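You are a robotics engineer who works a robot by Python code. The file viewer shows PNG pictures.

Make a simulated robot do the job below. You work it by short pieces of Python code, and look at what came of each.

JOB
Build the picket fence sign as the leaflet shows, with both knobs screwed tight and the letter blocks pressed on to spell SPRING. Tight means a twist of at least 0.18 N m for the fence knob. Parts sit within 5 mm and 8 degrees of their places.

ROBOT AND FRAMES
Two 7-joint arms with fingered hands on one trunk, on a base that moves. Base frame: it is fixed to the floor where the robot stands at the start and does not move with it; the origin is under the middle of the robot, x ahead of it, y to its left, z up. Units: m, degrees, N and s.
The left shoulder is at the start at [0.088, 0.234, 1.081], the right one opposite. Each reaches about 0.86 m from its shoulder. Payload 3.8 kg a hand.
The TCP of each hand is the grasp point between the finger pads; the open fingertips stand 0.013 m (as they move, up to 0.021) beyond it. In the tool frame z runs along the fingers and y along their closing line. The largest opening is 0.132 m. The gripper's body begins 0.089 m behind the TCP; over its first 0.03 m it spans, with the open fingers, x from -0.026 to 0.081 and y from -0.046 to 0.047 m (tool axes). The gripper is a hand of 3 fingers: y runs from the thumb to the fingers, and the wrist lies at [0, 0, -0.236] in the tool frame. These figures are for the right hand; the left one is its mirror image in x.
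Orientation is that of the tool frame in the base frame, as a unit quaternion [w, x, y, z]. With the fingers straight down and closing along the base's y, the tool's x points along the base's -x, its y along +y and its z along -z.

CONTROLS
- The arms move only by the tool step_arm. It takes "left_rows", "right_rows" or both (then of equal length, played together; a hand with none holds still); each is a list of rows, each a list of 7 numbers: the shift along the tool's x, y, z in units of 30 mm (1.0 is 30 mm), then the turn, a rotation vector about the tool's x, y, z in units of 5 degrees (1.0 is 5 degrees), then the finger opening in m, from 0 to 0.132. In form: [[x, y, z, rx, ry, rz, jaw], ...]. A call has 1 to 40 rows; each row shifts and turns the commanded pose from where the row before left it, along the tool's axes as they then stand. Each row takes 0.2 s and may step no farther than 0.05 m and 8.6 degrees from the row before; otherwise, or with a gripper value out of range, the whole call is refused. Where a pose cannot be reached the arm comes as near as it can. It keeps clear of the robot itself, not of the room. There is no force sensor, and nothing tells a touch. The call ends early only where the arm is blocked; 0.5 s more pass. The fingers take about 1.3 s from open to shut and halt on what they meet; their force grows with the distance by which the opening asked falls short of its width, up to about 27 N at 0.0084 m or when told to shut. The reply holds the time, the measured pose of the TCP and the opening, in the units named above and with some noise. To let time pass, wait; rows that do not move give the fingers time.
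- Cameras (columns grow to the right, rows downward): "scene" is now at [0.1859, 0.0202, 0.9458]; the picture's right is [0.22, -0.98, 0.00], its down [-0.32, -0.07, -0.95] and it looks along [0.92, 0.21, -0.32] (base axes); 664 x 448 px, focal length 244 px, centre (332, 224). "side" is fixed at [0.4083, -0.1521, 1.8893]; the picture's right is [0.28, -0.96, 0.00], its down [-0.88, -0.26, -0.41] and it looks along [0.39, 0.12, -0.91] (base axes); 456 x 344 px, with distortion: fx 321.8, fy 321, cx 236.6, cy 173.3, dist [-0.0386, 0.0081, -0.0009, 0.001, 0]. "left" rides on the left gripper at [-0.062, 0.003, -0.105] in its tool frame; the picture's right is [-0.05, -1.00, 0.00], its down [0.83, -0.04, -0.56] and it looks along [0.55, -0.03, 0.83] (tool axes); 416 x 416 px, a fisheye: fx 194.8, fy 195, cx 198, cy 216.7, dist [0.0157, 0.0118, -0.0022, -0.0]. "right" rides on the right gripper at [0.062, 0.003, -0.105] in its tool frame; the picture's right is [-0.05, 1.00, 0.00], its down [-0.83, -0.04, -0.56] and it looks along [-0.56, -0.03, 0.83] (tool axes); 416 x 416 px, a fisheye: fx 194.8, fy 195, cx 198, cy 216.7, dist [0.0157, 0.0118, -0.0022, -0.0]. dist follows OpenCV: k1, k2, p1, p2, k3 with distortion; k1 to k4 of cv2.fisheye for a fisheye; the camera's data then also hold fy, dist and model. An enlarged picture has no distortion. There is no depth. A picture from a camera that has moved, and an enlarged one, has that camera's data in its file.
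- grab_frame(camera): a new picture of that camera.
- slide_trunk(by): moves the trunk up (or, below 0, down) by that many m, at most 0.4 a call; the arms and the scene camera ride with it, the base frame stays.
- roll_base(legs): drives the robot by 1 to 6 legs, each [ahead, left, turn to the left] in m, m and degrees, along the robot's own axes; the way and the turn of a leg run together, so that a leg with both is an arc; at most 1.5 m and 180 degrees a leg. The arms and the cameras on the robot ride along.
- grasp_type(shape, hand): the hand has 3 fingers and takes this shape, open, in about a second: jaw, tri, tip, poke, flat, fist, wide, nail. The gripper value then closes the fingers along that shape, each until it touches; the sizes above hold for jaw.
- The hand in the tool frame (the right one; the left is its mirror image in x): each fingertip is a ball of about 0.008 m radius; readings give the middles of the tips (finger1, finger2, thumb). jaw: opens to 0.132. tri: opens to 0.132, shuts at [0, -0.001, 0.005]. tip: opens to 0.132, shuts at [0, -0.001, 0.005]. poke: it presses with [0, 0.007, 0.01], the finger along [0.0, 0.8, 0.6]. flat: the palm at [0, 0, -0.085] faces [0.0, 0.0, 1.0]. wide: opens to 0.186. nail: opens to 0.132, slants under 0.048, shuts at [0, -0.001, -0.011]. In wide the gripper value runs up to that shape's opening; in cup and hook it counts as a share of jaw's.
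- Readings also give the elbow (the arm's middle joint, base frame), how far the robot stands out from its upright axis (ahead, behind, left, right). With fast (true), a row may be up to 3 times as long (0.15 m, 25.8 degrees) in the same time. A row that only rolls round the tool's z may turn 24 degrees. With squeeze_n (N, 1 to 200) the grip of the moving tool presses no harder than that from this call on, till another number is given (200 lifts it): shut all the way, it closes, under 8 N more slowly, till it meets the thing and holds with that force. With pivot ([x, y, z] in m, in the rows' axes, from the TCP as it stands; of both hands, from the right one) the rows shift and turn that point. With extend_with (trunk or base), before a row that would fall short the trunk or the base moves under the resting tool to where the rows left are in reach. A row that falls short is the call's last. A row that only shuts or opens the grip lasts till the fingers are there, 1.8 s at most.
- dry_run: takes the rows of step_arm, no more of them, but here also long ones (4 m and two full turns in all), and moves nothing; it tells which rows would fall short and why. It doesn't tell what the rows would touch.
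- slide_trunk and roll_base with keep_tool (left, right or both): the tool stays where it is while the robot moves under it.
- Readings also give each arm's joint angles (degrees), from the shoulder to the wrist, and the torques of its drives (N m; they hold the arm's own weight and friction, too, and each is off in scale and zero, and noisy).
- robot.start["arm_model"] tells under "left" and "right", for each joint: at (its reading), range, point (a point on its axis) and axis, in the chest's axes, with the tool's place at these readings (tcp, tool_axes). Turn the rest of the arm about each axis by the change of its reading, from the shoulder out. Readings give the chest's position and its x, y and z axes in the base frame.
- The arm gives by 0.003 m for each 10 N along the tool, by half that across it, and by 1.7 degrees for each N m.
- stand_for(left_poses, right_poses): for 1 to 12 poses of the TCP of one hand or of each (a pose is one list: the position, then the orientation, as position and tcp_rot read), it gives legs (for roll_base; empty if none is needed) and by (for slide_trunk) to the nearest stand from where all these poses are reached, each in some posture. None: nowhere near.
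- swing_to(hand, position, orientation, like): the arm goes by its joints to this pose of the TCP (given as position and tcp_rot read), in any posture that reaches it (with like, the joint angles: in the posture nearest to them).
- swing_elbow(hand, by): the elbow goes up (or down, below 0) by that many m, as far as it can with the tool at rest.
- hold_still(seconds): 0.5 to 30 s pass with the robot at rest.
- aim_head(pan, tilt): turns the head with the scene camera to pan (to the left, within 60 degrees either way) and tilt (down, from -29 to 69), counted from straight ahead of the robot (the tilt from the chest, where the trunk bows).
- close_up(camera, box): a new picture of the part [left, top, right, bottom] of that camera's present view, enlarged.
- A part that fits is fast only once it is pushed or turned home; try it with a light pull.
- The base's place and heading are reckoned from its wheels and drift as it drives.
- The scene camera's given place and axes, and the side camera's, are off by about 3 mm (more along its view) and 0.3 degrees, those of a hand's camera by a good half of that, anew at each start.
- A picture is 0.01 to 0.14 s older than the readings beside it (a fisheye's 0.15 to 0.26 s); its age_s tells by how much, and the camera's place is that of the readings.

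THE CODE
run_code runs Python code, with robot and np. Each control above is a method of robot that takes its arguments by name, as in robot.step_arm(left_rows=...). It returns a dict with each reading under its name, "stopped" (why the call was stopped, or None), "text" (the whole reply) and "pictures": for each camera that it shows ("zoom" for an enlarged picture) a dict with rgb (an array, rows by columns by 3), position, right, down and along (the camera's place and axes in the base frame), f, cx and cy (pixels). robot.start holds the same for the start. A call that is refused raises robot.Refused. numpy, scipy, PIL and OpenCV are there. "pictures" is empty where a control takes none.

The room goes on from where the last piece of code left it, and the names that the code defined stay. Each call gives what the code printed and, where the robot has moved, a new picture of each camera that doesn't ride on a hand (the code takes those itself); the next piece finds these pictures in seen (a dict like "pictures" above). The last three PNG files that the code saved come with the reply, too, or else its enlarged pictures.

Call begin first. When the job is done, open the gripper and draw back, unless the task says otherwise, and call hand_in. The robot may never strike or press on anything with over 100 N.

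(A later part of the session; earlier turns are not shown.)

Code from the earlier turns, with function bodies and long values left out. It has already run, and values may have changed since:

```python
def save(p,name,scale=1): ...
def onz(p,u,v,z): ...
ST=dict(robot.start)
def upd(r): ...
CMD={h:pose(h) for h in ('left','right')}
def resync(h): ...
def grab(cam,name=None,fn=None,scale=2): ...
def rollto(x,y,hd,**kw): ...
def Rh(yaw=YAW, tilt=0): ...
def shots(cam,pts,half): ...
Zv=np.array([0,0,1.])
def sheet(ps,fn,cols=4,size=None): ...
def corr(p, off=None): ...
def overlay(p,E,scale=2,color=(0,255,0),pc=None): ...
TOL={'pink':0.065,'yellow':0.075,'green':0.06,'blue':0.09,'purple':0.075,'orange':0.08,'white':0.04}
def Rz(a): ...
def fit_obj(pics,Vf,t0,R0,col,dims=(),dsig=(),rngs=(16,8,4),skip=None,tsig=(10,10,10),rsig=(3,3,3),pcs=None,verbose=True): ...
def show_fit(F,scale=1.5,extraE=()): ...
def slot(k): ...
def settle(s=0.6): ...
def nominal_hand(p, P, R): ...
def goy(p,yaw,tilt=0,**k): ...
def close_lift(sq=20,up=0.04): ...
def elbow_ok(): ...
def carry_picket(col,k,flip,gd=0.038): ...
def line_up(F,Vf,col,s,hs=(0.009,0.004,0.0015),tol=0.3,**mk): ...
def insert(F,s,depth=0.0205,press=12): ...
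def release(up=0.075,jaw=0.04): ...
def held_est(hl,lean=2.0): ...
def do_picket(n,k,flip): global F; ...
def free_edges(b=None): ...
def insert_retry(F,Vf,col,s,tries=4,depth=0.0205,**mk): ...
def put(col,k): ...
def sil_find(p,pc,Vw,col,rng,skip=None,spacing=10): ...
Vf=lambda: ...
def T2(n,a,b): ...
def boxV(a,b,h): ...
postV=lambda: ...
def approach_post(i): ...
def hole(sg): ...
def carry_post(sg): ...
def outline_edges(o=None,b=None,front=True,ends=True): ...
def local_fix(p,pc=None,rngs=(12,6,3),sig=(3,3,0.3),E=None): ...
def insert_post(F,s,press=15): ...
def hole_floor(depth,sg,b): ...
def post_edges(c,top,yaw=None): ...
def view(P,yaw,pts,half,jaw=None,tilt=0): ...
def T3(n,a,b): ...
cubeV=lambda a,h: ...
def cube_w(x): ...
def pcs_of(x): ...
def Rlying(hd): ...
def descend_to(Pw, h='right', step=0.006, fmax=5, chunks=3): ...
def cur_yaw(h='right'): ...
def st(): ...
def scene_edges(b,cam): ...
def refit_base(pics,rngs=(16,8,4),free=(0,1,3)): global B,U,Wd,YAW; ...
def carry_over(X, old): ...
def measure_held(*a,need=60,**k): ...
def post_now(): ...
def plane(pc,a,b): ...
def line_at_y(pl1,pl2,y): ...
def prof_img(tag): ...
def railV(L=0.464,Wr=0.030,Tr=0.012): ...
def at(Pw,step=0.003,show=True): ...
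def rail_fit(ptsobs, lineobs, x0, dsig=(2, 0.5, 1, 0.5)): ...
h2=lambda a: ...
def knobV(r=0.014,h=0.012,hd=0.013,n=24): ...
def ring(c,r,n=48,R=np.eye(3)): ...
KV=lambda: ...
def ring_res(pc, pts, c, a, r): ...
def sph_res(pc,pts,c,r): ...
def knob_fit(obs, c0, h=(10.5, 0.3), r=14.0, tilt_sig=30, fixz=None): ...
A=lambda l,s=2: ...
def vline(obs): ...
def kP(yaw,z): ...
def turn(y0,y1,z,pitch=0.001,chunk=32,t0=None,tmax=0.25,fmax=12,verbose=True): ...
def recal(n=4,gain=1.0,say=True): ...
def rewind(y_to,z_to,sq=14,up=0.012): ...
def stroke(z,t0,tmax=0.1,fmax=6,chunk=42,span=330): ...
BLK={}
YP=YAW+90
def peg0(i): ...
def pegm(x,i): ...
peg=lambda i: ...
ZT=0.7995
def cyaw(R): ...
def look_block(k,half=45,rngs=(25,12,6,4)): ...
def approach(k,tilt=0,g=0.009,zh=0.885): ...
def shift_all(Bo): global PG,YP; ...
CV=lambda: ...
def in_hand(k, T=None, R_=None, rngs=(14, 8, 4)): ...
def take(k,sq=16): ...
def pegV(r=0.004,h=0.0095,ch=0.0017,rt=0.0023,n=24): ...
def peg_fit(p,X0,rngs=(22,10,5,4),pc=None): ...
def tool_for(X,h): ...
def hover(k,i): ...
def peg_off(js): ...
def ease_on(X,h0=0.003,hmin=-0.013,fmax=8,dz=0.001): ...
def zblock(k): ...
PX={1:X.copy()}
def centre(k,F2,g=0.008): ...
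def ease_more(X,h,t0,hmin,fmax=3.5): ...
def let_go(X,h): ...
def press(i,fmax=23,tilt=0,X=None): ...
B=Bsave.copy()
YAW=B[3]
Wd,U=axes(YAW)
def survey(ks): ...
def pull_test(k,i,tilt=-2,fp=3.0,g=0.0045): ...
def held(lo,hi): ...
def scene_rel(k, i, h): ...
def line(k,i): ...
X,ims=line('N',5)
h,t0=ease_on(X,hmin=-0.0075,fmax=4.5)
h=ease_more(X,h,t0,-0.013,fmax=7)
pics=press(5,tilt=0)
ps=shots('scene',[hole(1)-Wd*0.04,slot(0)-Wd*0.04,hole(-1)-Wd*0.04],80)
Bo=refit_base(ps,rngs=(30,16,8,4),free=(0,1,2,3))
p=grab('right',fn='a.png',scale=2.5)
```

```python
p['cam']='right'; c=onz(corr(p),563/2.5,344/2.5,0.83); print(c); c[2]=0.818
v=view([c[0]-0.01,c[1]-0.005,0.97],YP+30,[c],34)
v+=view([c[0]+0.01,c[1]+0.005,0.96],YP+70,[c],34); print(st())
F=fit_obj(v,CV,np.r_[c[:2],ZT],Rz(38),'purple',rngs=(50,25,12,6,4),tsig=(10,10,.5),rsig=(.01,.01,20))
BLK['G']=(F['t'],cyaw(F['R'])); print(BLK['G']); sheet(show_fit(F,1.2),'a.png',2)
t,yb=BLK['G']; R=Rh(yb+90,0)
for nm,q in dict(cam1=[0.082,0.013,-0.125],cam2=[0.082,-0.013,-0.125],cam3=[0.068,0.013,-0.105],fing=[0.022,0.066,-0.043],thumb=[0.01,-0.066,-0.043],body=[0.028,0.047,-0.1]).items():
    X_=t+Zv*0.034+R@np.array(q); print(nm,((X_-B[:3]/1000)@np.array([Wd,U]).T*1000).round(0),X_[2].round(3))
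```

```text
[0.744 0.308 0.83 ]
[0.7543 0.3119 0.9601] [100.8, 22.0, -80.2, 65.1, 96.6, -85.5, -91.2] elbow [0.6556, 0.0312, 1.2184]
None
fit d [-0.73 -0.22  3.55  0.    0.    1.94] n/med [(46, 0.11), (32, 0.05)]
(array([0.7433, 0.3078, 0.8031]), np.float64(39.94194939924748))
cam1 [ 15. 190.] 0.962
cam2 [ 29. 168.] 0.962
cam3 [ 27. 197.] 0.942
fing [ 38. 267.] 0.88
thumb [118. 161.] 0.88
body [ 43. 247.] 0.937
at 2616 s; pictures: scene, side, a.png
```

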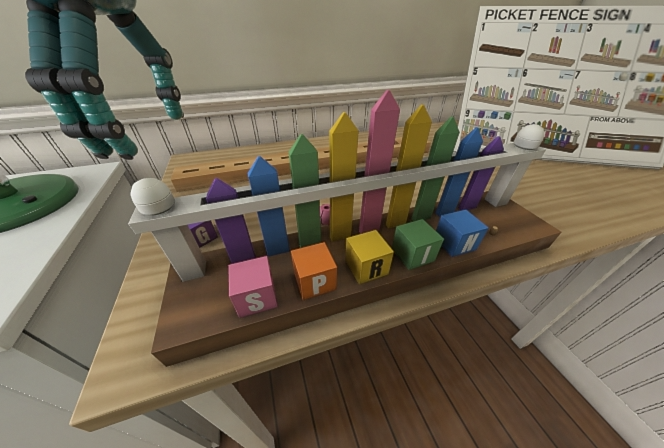

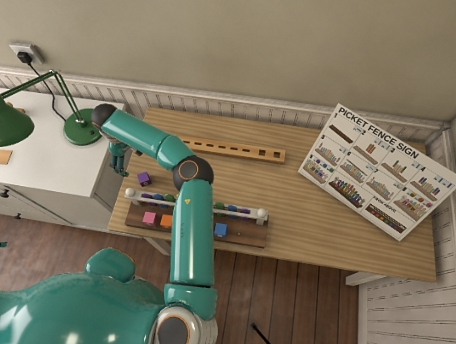

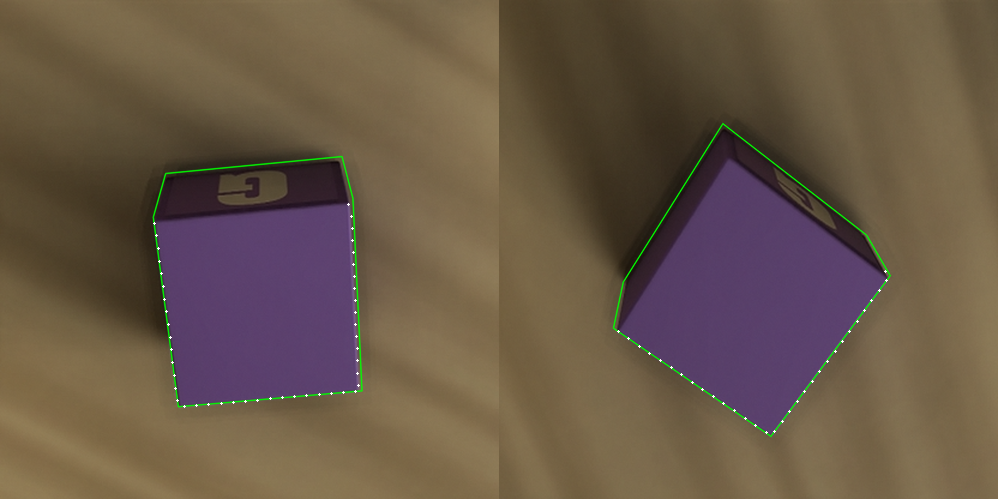

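```python
TOL['purple']=0.11; TL=0
F,F2=approach('G',TL,g=0.0065); settle(0.5)
ps=shots('scene',[[0.68,0.28,0.93]],70); sheet(show_fit(F2,1.0)+ps,'a.png',2)
```

```text
recal mm [-0.6 -0.8 -0.1] deg [-0.14  0.05 -0.2 ]
fit d [ 0.6   0.2   0.03 -0.   -0.   -0.01] n/med [(55, 0.05)]
G at [0.7439 0.308  0.7995] 39.93 was [0.7433 0.3078 0.8031] 39.94
z 0.8487 force [ 0.2 -0.2  0. ]
z 0.8389 force [ 0.2 -0.2 -0.3]
z 0.834 force [ 0.1 -0.1 -0.3]
fit d [ 1.01  1.14  1.72 -0.   -0.   -0.05] n/med [(62, 0.07)]
G at [0.7449 0.3091 0.8012] 39.87 was [0.7439 0.308  0.7995] 39.93
in tool [-1.3  0.   4. ]
[0.7446 0.3084 0.8346] [90.4, 17.4, -86.3, 63.2, 89.5, -74.9, -52.5] elbow [0.6522, 0.0354, 1.1489]
None
at 2635 s; pictures: scene, side, a.png
```

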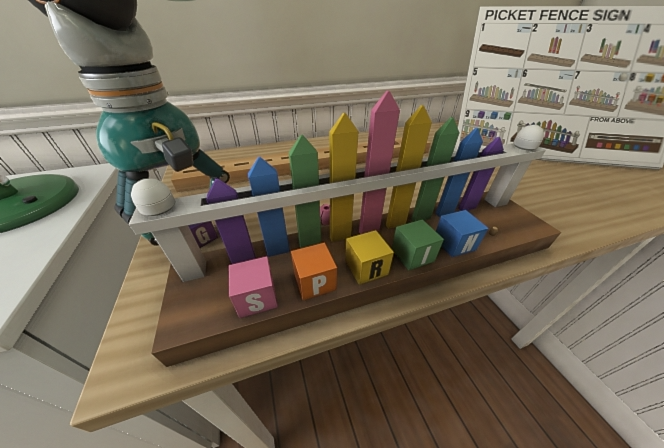

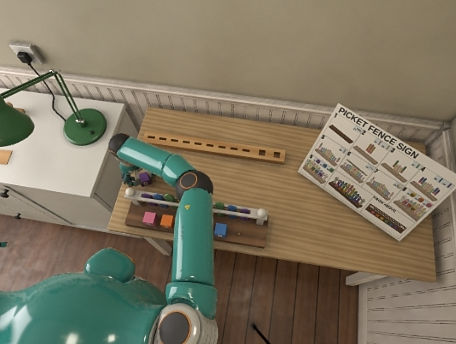

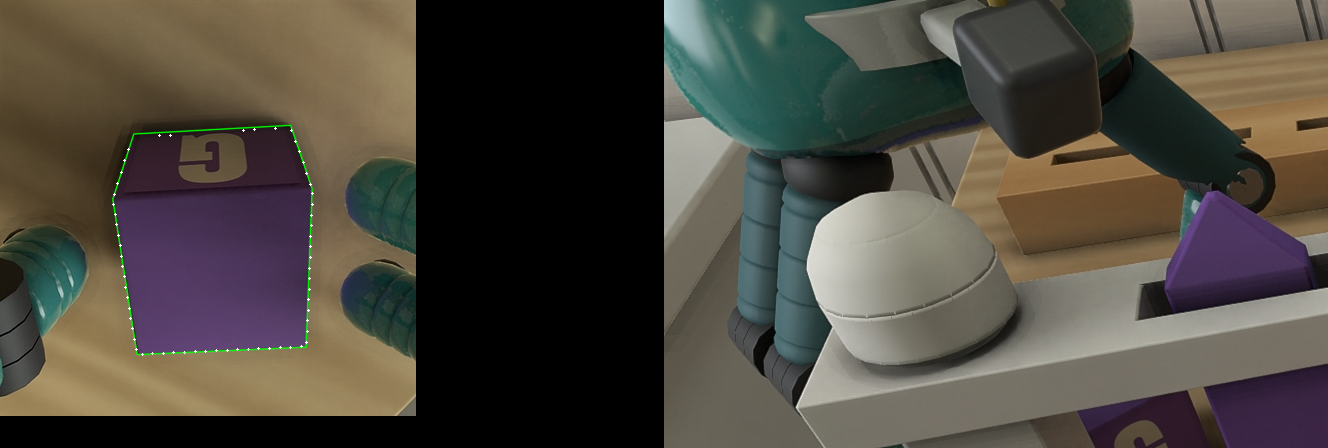

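```python
centre('G',F2,g=0.007); F=take('G'); im0=show_fit(F,1.0)
P=CMD['right'][0]; goy([P[0]+0.004,P[1],0.98],cur_yaw(),TL,step=0.015); held(0.029,0.038)
goy([0.73,0.26,1.09],cur_yaw(),TL,step=0.02); held(0.029,0.038)
goy([0.67,0.17,1.10],YP,TL,step=0.02); held(0.029,0.038); print(st())
rollto(0.262,0.04,5); held(0.029,0.038); upd(robot.aim_head(pan=-12,tilt=40)); settle(0.8); print(st())
goy([0.66,-0.06,1.10],YP,TL,step=0.02); settle(0.6)
ps=shots('scene',[hole(1)-Wd*0.04,slot(0)-Wd*0.04,hole(-1)-Wd*0.04],80); Bo=refit_base(ps,rngs=(30,16,8,4),free=(0,1,2,3)); shift_all(Bo)
sheet(im0+[overlay(q,scene_edges(B,corr(q)['position']),1) for q in ps],'a.png',2)
```

```text
centre by [-1.2  0.6 -0.5]
shut at 0.0315 [[0.0111, 0.0228, 0.0048], [-0.0114, 0.0236, 0.0046], [-0.0001, -0.0244, 0.0037]]
pull force [ 0.3 -0.2 -0.3]
fit d [-0.22  0.18 -0.08 -0.2  -0.33  0.44] n/med [(55, 0.03)]
in hand mm [ 0.05 -0.33 34.08] tilt/yaw change [-0.37 -0.13  0.44] w 0.0315 [[0.0111, 0.0228, 0.0048], [-0.0114, 0.0236, 0.0046], [-0.0001, -0.0244, 0.0037]]
[0.6712 0.1701 1.1018] [110.5, 53.6, -75.0, 105.9, 111.3, -92.1, -7.8] elbow [0.645, -0.1273, 1.3162]
None
robot [0.2601, 0.039, 5.2]
[ 0.663  -0.0077  1.1009] [110.5, 53.5, -75.0, 105.8, 111.3, -92.1, -7.9] elbow [0.5943, -0.2973, 1.3171]
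None
base [683.44  76.77 834.84   7.93] moved [ 0.38  1.76 -0.21  0.03] n 199 med 0.03
at 2654 s; pictures: scene, side, a.png
```

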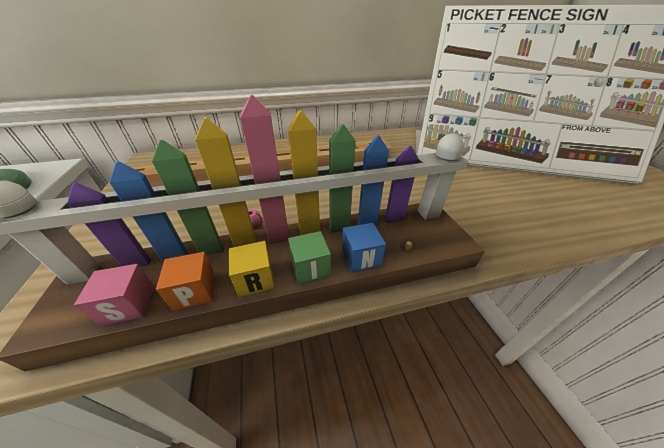

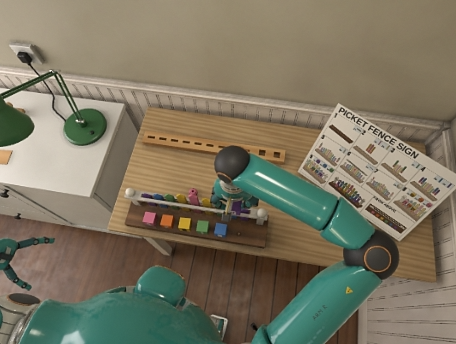

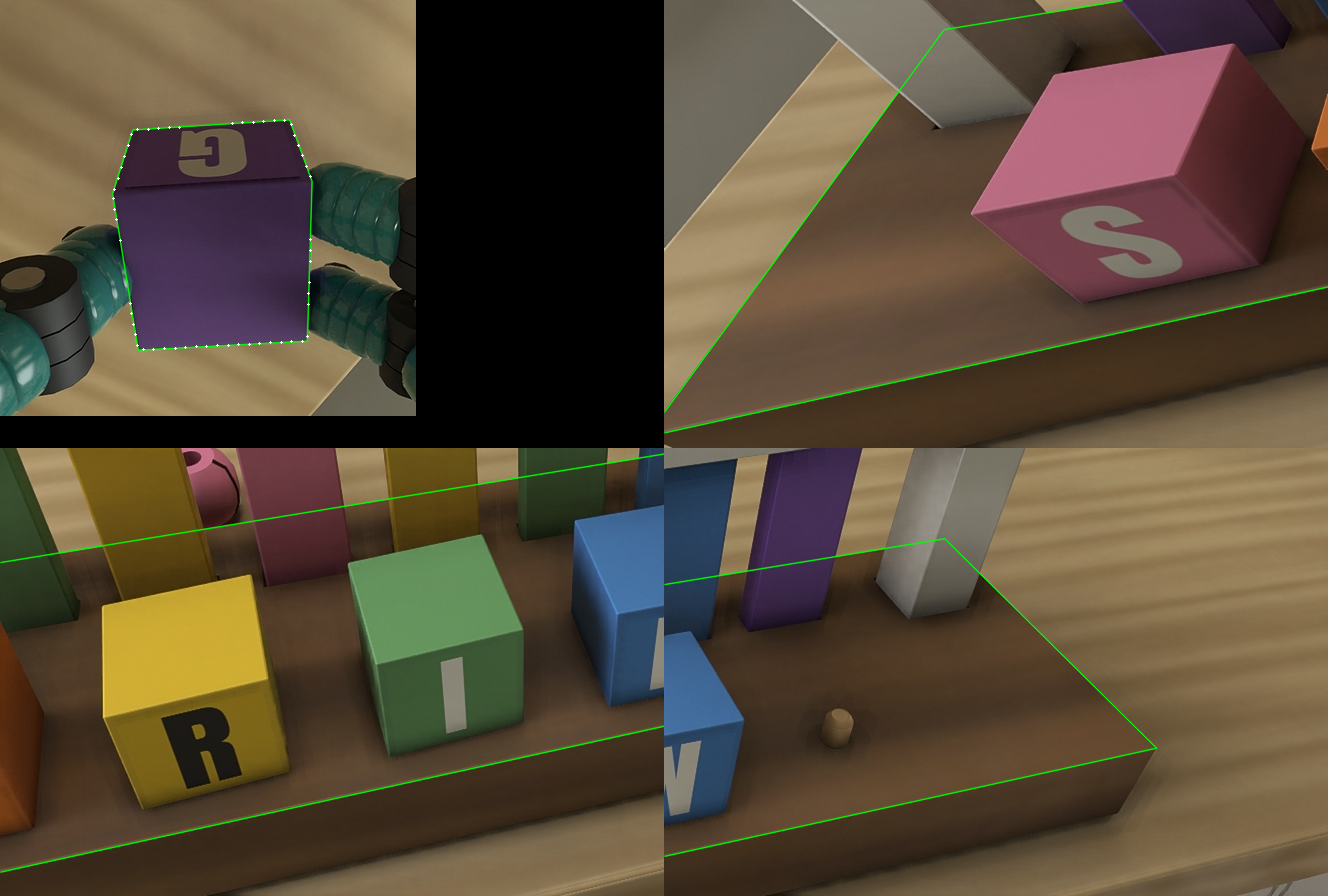

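```python
X,ims=line('G',6); sheet(ims,'a.png',3)
```

```text
fit d [-0.    0.08  0.25  0.06 -0.17 -0.01] n/med [(59, 0.02)]
in hand mm [ 0.05 -0.25 33.84] tilt/yaw change [ 0.04 -0.18 -0.01] w 0.0315 [[0.0111, 0.0228, 0.0048], [-0.0114, 0.0236, 0.0046], [-0.0001, -0.0244, 0.0037]]
recal mm [ 0.7 -0.7 -0.1] deg [ 0.16 -0.2  -0.16]
peg 6 off w,u [-0.7   1.39] 54 0.24
true-cmd [-1.   0.4  0.3]
[ 0.6486 -0.0795  0.9519] [92.8, 63.1, -81.5, 120.9, 93.9, -79.0, -15.3] elbow [0.5816, -0.3682, 1.2425]
None
peg 6 off w,u [0.14 0.86] 54 0.19
scene: block-peg side -1.0 along 1.95 z 26.5 n 42 0.19 54
aim off w,u [0.14 1.52]
at 2668 s; pictures: scene, side, a.png
```

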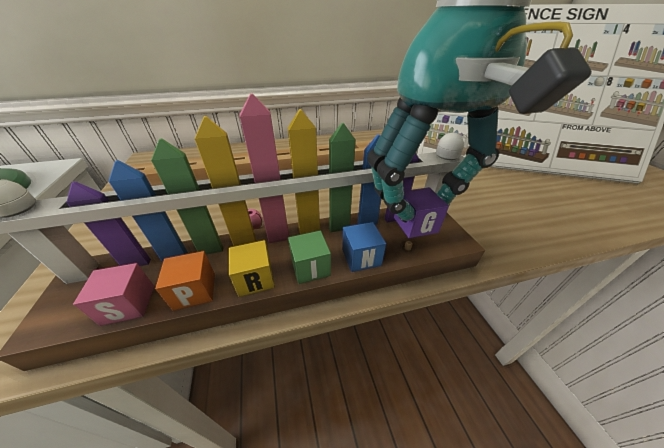

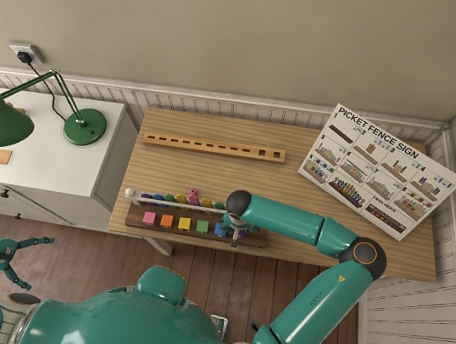

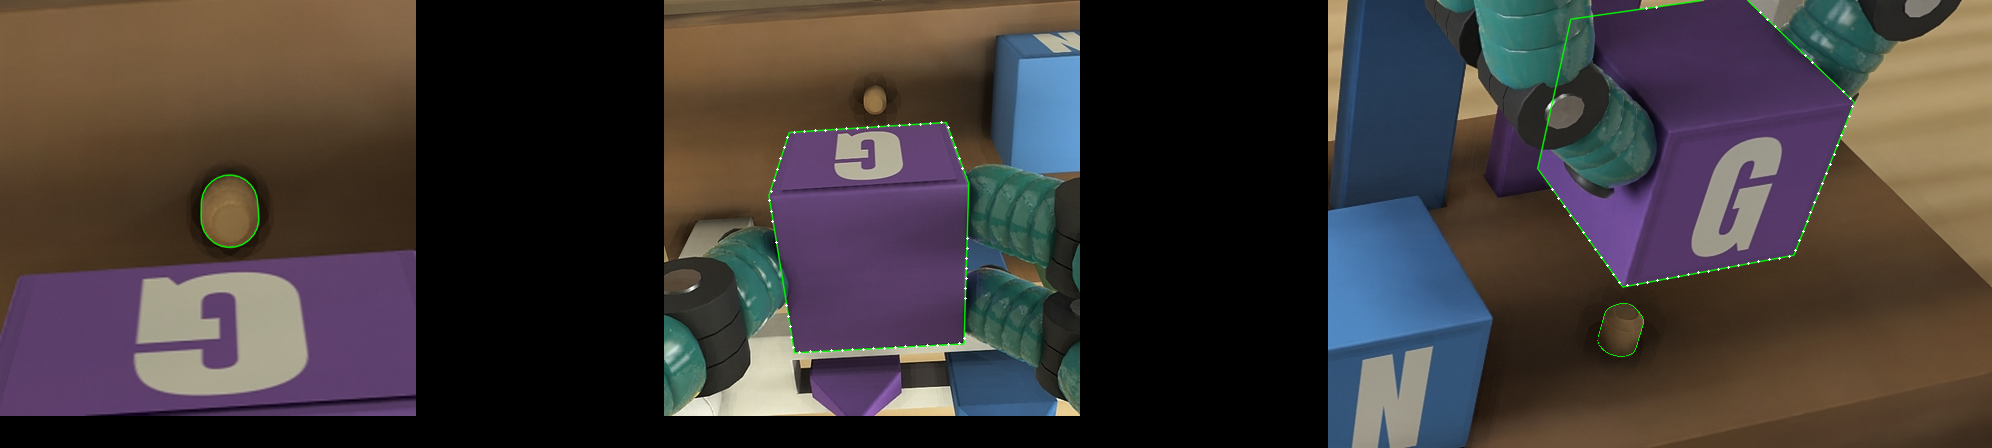

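```python
X=X-Wd*0.0004; PX[6]=X.copy()
h,t0=ease_on(X,hmin=-0.0075,fmax=4.5); settle(0.5)
ps=shots('scene',[X+Zv*0.025+U*0.02],55); sheet(ps,'a.png',2)
```

```text
2.0 [ 0.1 -0.1 -0.5] [ 0.9 -0.9 -0.9] 0.0315
1.0 [-0.1 -0.1 -0.6] [-0.2 -1.7 -0.5] 0.0315
0.0 [-0.  -0.1 -0.7] [-0.2 -1.7  0.5] 0.0315
-1.0 [ 0.1 -0.1 -0.2] [0.4 0.  0.2] 0.0317
-2.0 [ 0.1 -1.2 -1. ] [ 0.3 -0.2  1. ] 0.0317
-3.0 [ 0.3 -0.9 -2.2] [ 1.7 -0.1  0.6] 0.0317
-4.0 [-0.1 -0.4 -0.7] [-0.1 -0.2 -0.6] 0.0317
-5.0 [-0.  -0.1 -0.4] [0.6 0.  0.7] 0.0317
-6.0 [ 0.1 -0.1 -0.9] [ 0.3 -0.3  0.1] 0.0317
-7.0 [ 0.   0.  -0.4] [-0.4  0.1  0.6] 0.0317
-8.0 [-0.2 -0.3  0.1] [ 0.2  0.9 -0.4] 0.0317
at 2686 s; pictures: scene, side, a.png
```

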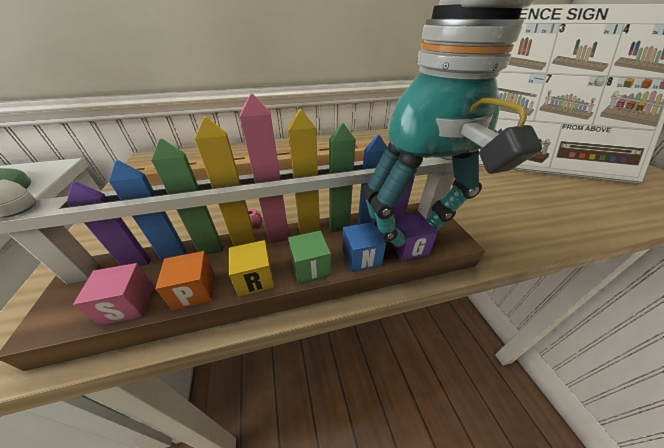

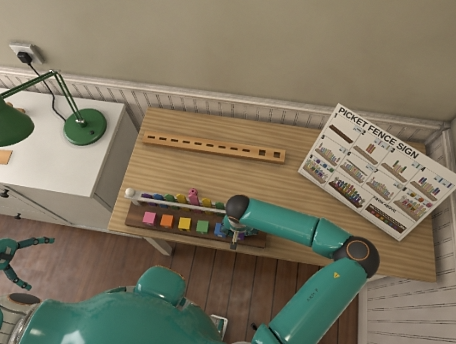

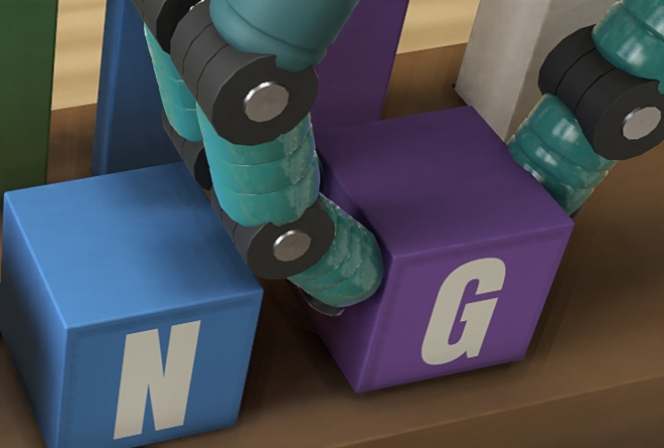

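```python
h=ease_more(X,h,t0,-0.014,fmax=7)
let_go(X,-0.0085)
pics=press(6,tilt=0); sheet(pics,'a.png',2)
TL=-6
goy(CMD['right'][0]*[1,1,0]+Zv*0.95-Wd*0.02,YP,TL,step=0.015)
ims=survey([('G',6),('N',5),('I',4),('R',3),('P',2),('S',1)]); sheet(ims,'b.png',3); print(st())
```

```text
-9.0 [-0.2 -0.1 -0.1] [ 0.7 -0.4 -0.9] 0.0317 [[0.0111, 0.0228, 0.0048], [-0.011, 0.0232, 0.005], [0.0002, -0.0246, 0.0044]]
-10.0 [-0.1 -0.2 -1.9] [ 0.7 -0.4 -0.4] 0.0318 [[0.0111, 0.0228, 0.0048], [-0.011, 0.0232, 0.005], [0.0002, -0.0246, 0.0044]]
-11.0 [ 0.2 -1.3 -5.5] [ 0.5 -1.   0.5] 0.0319 [[0.0111, 0.0228, 0.0048], [-0.011, 0.0232, 0.005], [-0.0002, -0.0239, 0.0037]]
-12.0 [-0.2 -1.4 -5. ] [ 0.4 -1.   1.6] 0.0319 [[0.0111, 0.0228, 0.0048], [-0.011, 0.0232, 0.005], [-0.0002, -0.0239, 0.0037]]
-13.0 [ 0.1 -0.9 -7.1] [ 0.4 -0.9  2.5] 0.032 [[0.0111, 0.0228, 0.0048], [-0.011, 0.0232, 0.005], [-0.0002, -0.0239, 0.0037]]
opened 0.0378 [-0.2  1.5 -4.2]
[(7.5, 8.8, [-0.1, 0.1, 0.7]), (6.0, 7.1, [-0.1, 0.0, 0.5]), (4.5, 4.5, [-0.1, -0.0, 0.0]), (3.0, 3.7, [0.1, -0.1, 0.5]), (1.5, 2.4, [-0.1, 0.1, 0.0]), (0.0, 1.5, [-0.1, -0.1, 0.3]), (-1.5, -0.5, [-0.1, 0.5, -3.3]), (-3.0, -0.4, [0.5, 1.4, -6.3]), (-4.5, -0.5, [1.8, 3.0, -11.6]), (-6.0, -0.5, [1.5, 3.3, -13.5]), (-7.5, -0.0, [2.1, 3.2, -16.4]), (-9.0, -0.8, [2.5, 3.7, -20.2]), (-10.5, -2.1, [1.3, 0.6, -16.2]), (-12.0, -2.2, [1.8, -0.1, -18.3]), (-13.5, -2.2, [2.8, 2.3, -23.8])] None
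recal mm [-1.3 -0.1 -0.9] deg [-0.09 -0.31 -0.14]
G w,u,z [ 0.4  0.8 -9.7] rot [ 0.1 -0.8 -0.3] 67
N w,u,z [ -0.3   1.1 -10. ] rot [ 0.1 -1.  -0.2] 63
I w,u,z [-0.3  0.1 -9. ] rot [ 0.2 -1.2  3.4] 65
R w,u,z [-0.9  1.5 -8.2] rot [ 0.2 -0.7  3.3] 59
P w,u,z [-0.7  1.1 -8.2] rot [ 0.  -1.   1.7] 64
S w,u,z [-0.1  0.3 -8.4] rot [ 0.2 -0.5  0. ] 58
[0.5889 0.2155 0.95  ] [104.5, 11.0, -79.8, 90.3, 88.4, -83.3, 7.8] elbow [0.6114, -0.0819, 1.2206]
None
at 2754 s; pictures: scene, side, a.png, b.png
```

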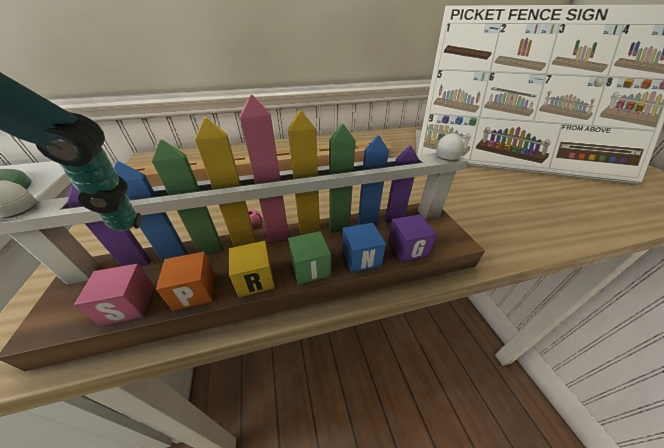

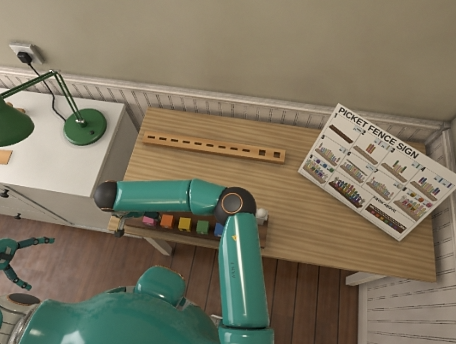

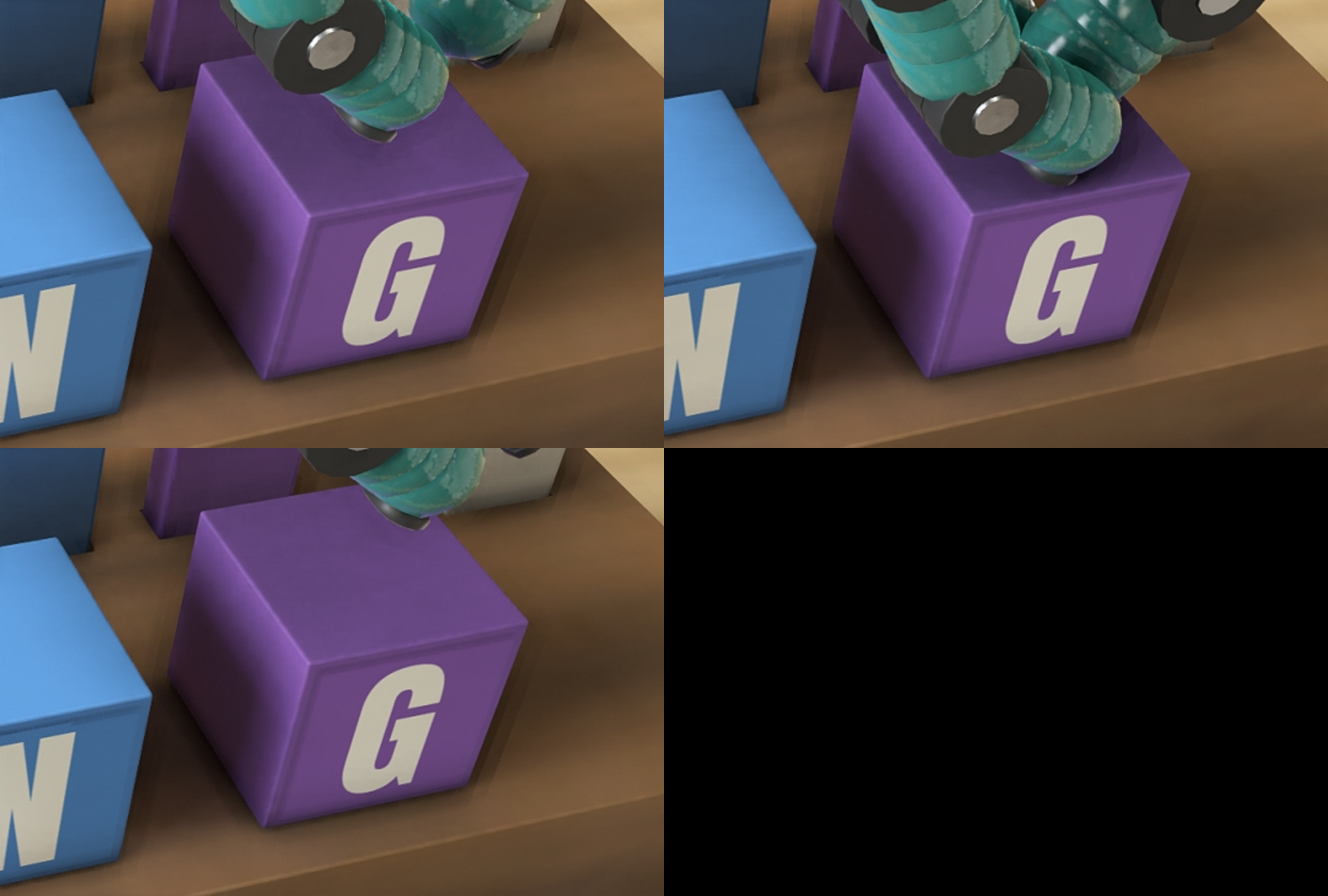

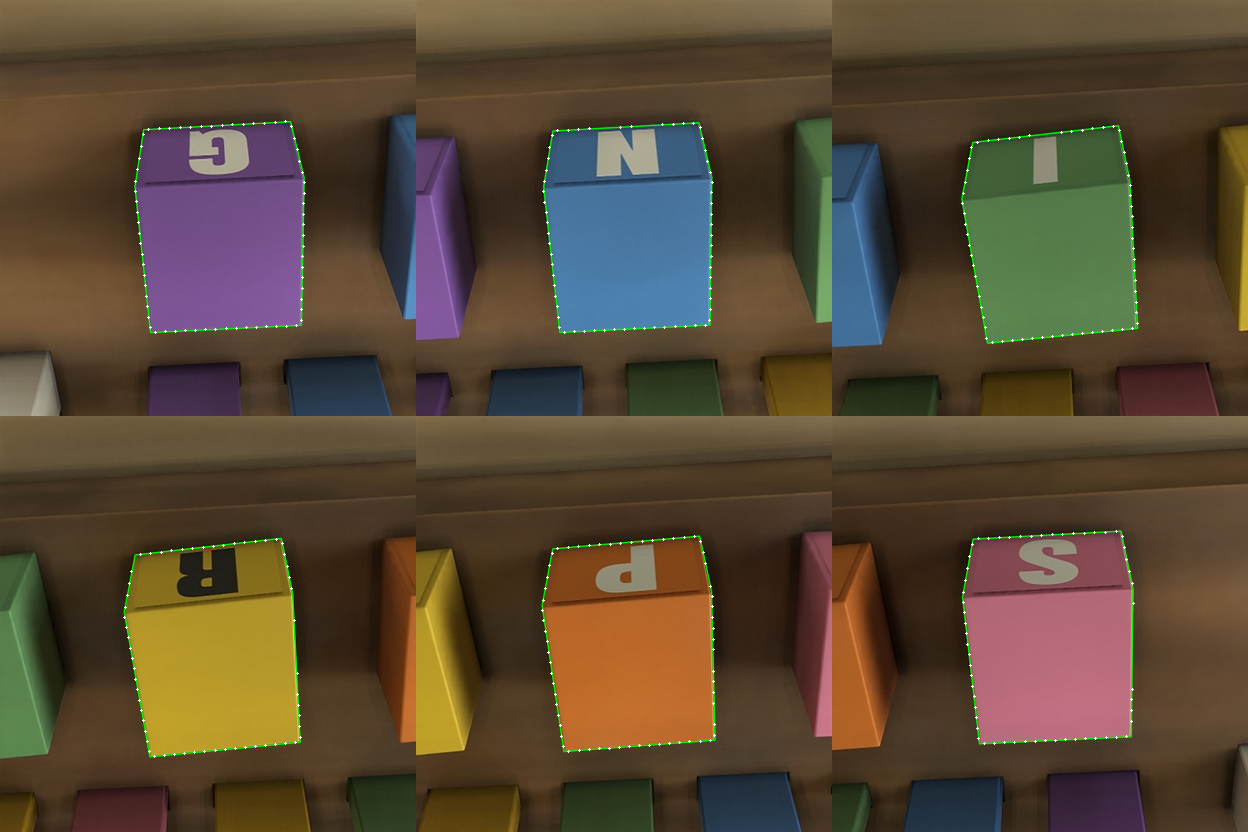

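```python
goy(CMD['right'][0]*[1,1,0]+Zv*1.06,YP,0,step=0.02)
ims=[]
def box_edges(c,a,b,R):
    V=[c+R@np.array([sx*a/2,sy*b/2,0]) for sx,sy in ((-1,-1),(1,-1),(1,1),(-1,1))]; return list(zip(V,V[1:]+V[:1]))
Er=box_edges(B[:3]/1000*[1,1,0]+Zv*0.920,0.030,0.460,Rz(YAW))
for s_,yw in ((1,YAW),(-1,YAW+180)):
    K=hole(s_)*[1,1,0]+Zv*0.93
    goy(K*[1,1,0]+Zv*1.06-U*s_*0.02,yw)
    v=view(K*[1,1,0]+Zv*1.02-U*s_*0.0,yw,[K],50,jaw=0.11)
    E=Er+ring(hole(s_)*[1,1,0]+Zv*0.9335,0.014)
    ims.append(overlay(v[0],E,1.6)); goy(K*[1,1,0]+Zv*1.06,yw)
sheet(ims,'a.png',2); print(st())
```

```text
[ 0.713  -0.1334  1.0609] [89.8, 66.6, -61.0, 106.2, 100.5, -99.1, -122.0] elbow [0.5675, -0.387, 1.2445]
None
at 2772 s; pictures: scene, side, a.png
```

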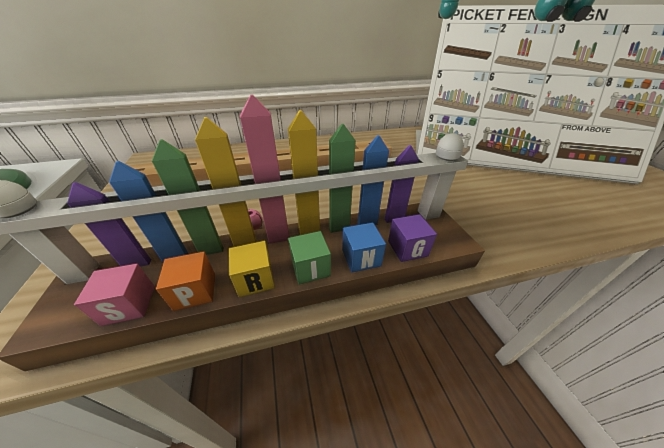

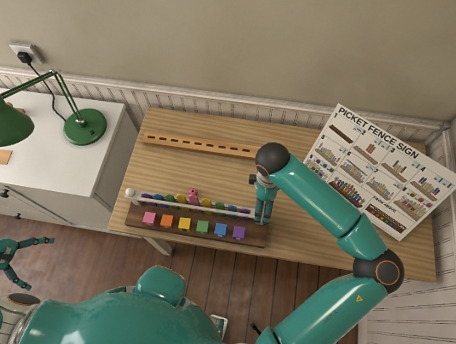

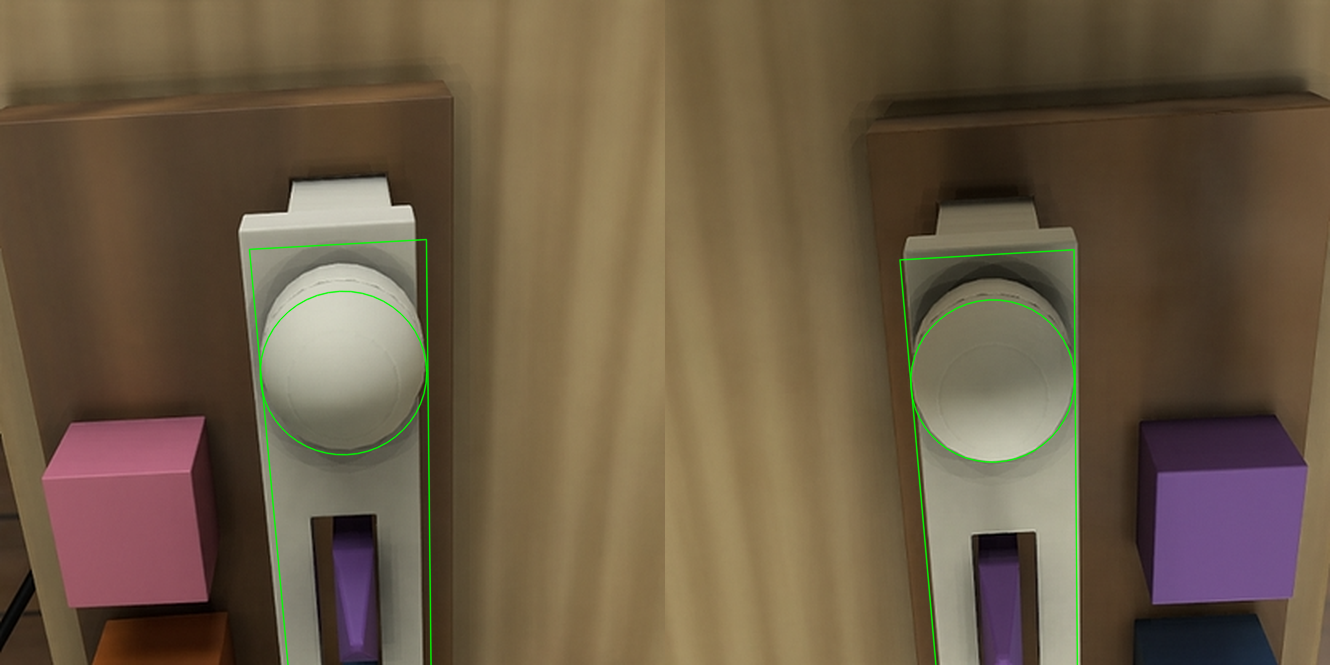

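```python
goy([0.66,-0.04,1.09],YP,0,jaw=0.132); goy([0.65,0.0,1.09],YP,0); print(st())
rollto(0.262,0.13,5); rollto(0.10,0.12,5); print(st())
goy([0.47,-0.08,1.09],YP,0); print(st())
r=upd(robot.slide_trunk(by=-0.215,keep_tool='right')); resync('left'); resync('right'); print(r['stopped'],ST['stands out'],ST['trunk travel left (down, up)']); print(st())
upd(robot.aim_head(pan=-10,tilt=-22)); settle(0.7); b=grab('scene'); print(b['position'])
ps=shots('scene',[peg(i)-Wd*0.018+Zv*0.004 for i in (4,5,6)]+[hole(1)+Zv*0.09,hole(-1)+Zv*0.09,hole(-1)+Zv*0.01],26)
sheet(ps,'a.png',3)
ps=shots('scene',[slot(0)+Zv*0.06],200); save(ps[0],'b.png',2)
```

```text
[0.6518 0.0012 1.0906] [104.6, 50.6, -68.3, 107.7, 107.4, -95.7, -11.4] elbow [0.6081, -0.2917, 1.2905]
None
robot [0.2628, 0.1278, 5.3]
robot [0.1037, 0.1177, 5.0]
[0.4936 0.0809 1.0905] [104.6, 50.7, -68.2, 107.8, 107.3, -95.6, -11.4] elbow [0.4455, -0.2127, 1.2894]
None
[ 0.4696 -0.0787  1.0871] [95.0, 80.0, -62.9, 123.8, 110.8, -95.7, -25.6] elbow [0.3544, -0.3553, 1.2836]
None
None [0.393, 0.289, 0.598, 0.539] [-0.305, 0.177]
[ 0.4691 -0.0786  1.0899] [157.6, 86.6, -72.2, 113.0, 135.2, -115.4, -20.2] elbow [0.3944, -0.3294, 1.1792]
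None
[0.2787 0.1183 0.9036]
at 2786 s; pictures: scene, side, a.png, b.png
```

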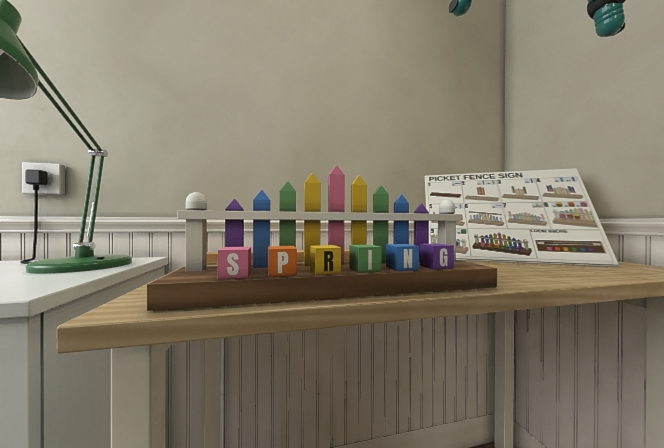

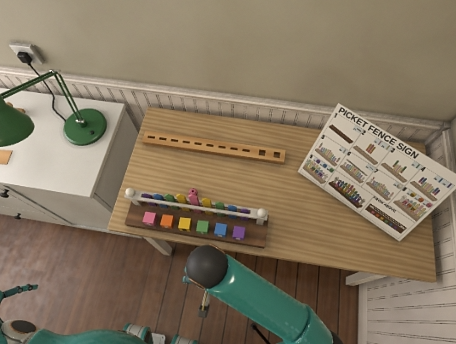

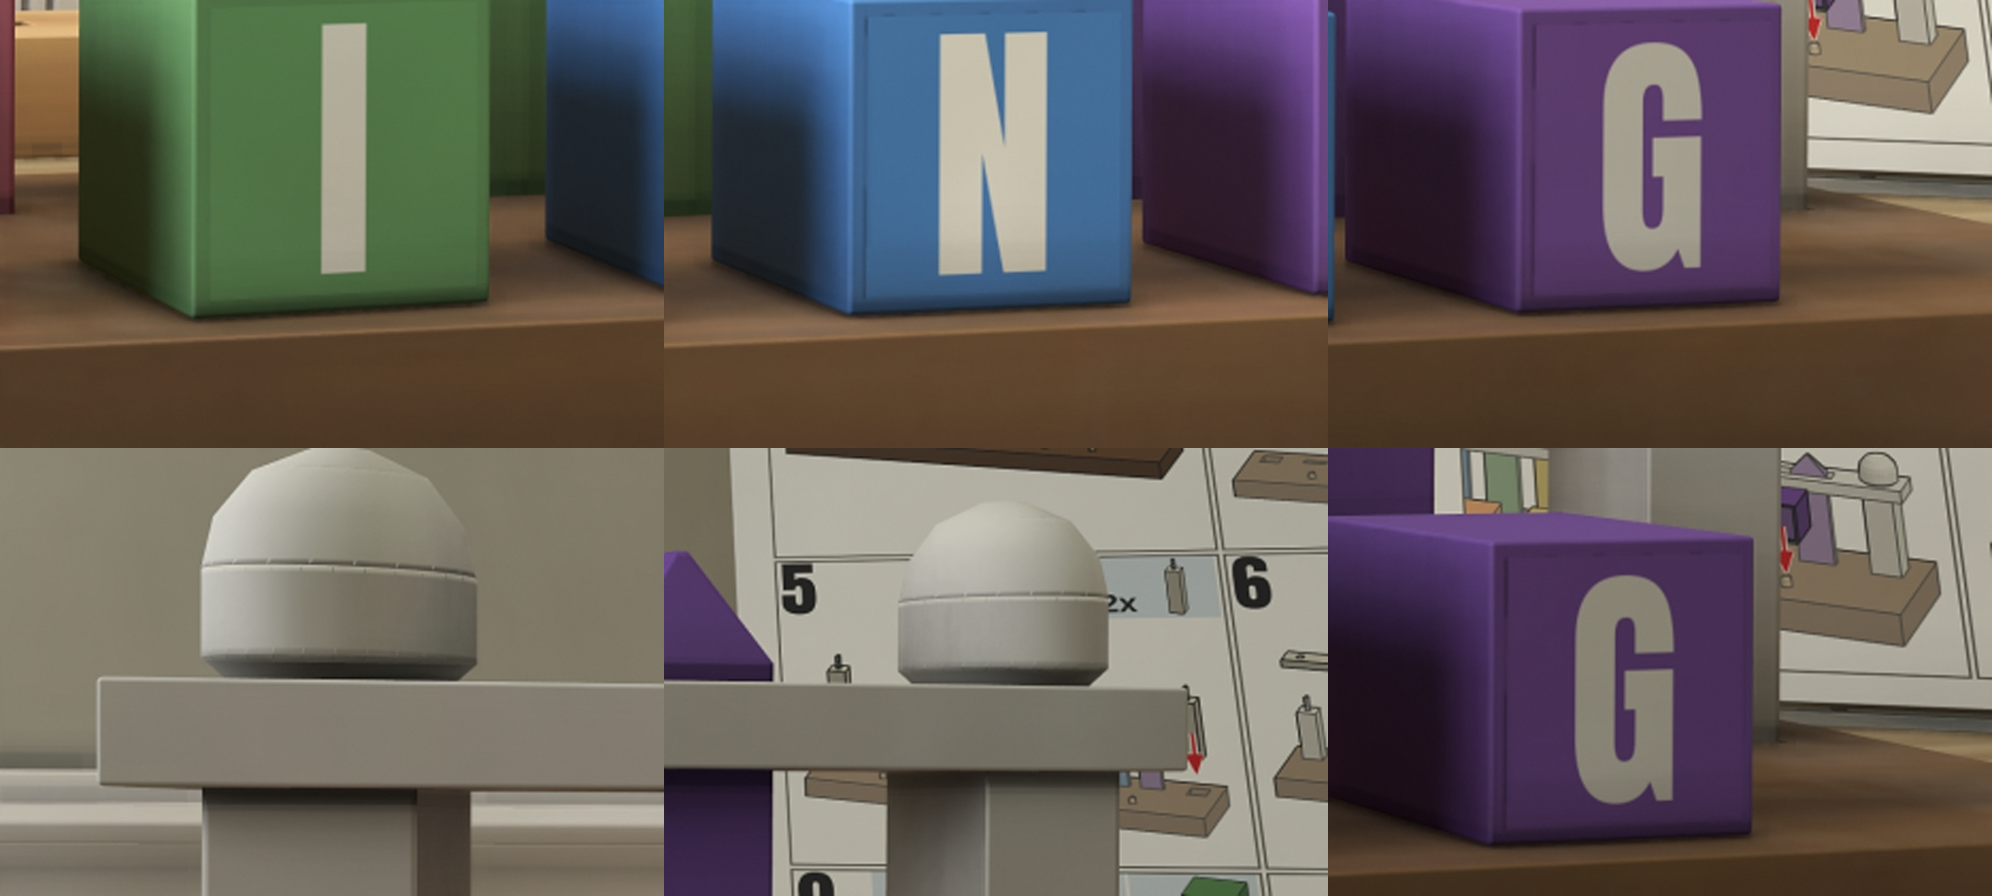

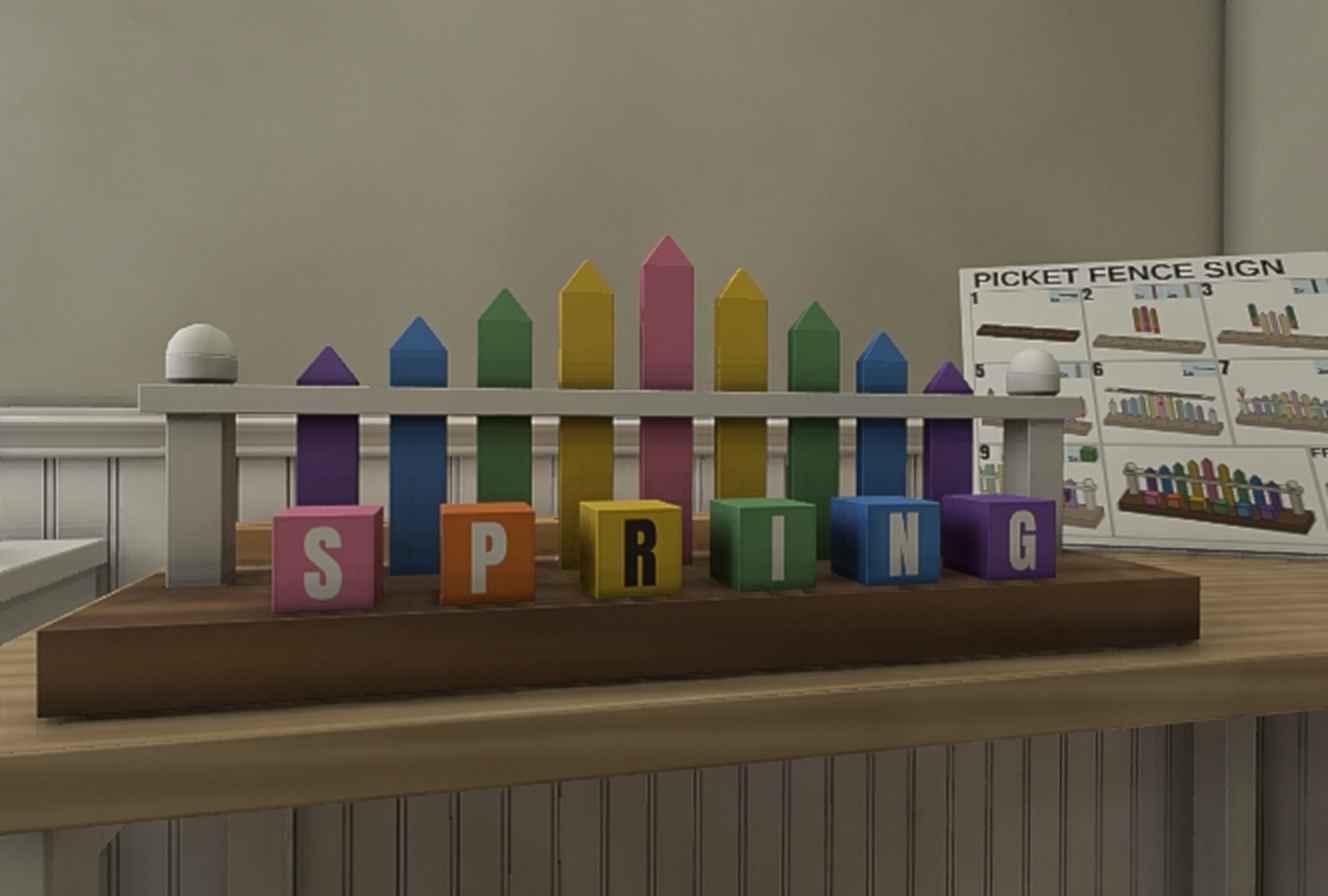

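```python
r=upd(robot.slide_trunk(by=0.15,keep_tool='right')); resync('left'); resync('right'); print(r['stopped']); print(st())
upd(robot.aim_head(pan=-8,tilt=20)); settle(2.0); print(ST['right_gripper_width'],ST['left_gripper_width'])
ps=shots('scene',[slot(0)+Zv*0.04],190); save(ps[0],'b.png',2)
```

```text
None
[ 0.4702 -0.079   1.0863] [128.5, 87.1, -89.1, 126.8, 118.7, -88.8, -28.0] elbow [0.341, -0.3471, 1.3156]
None
0.1322 0.132
at 2792 s; pictures: scene, side, b.png
```

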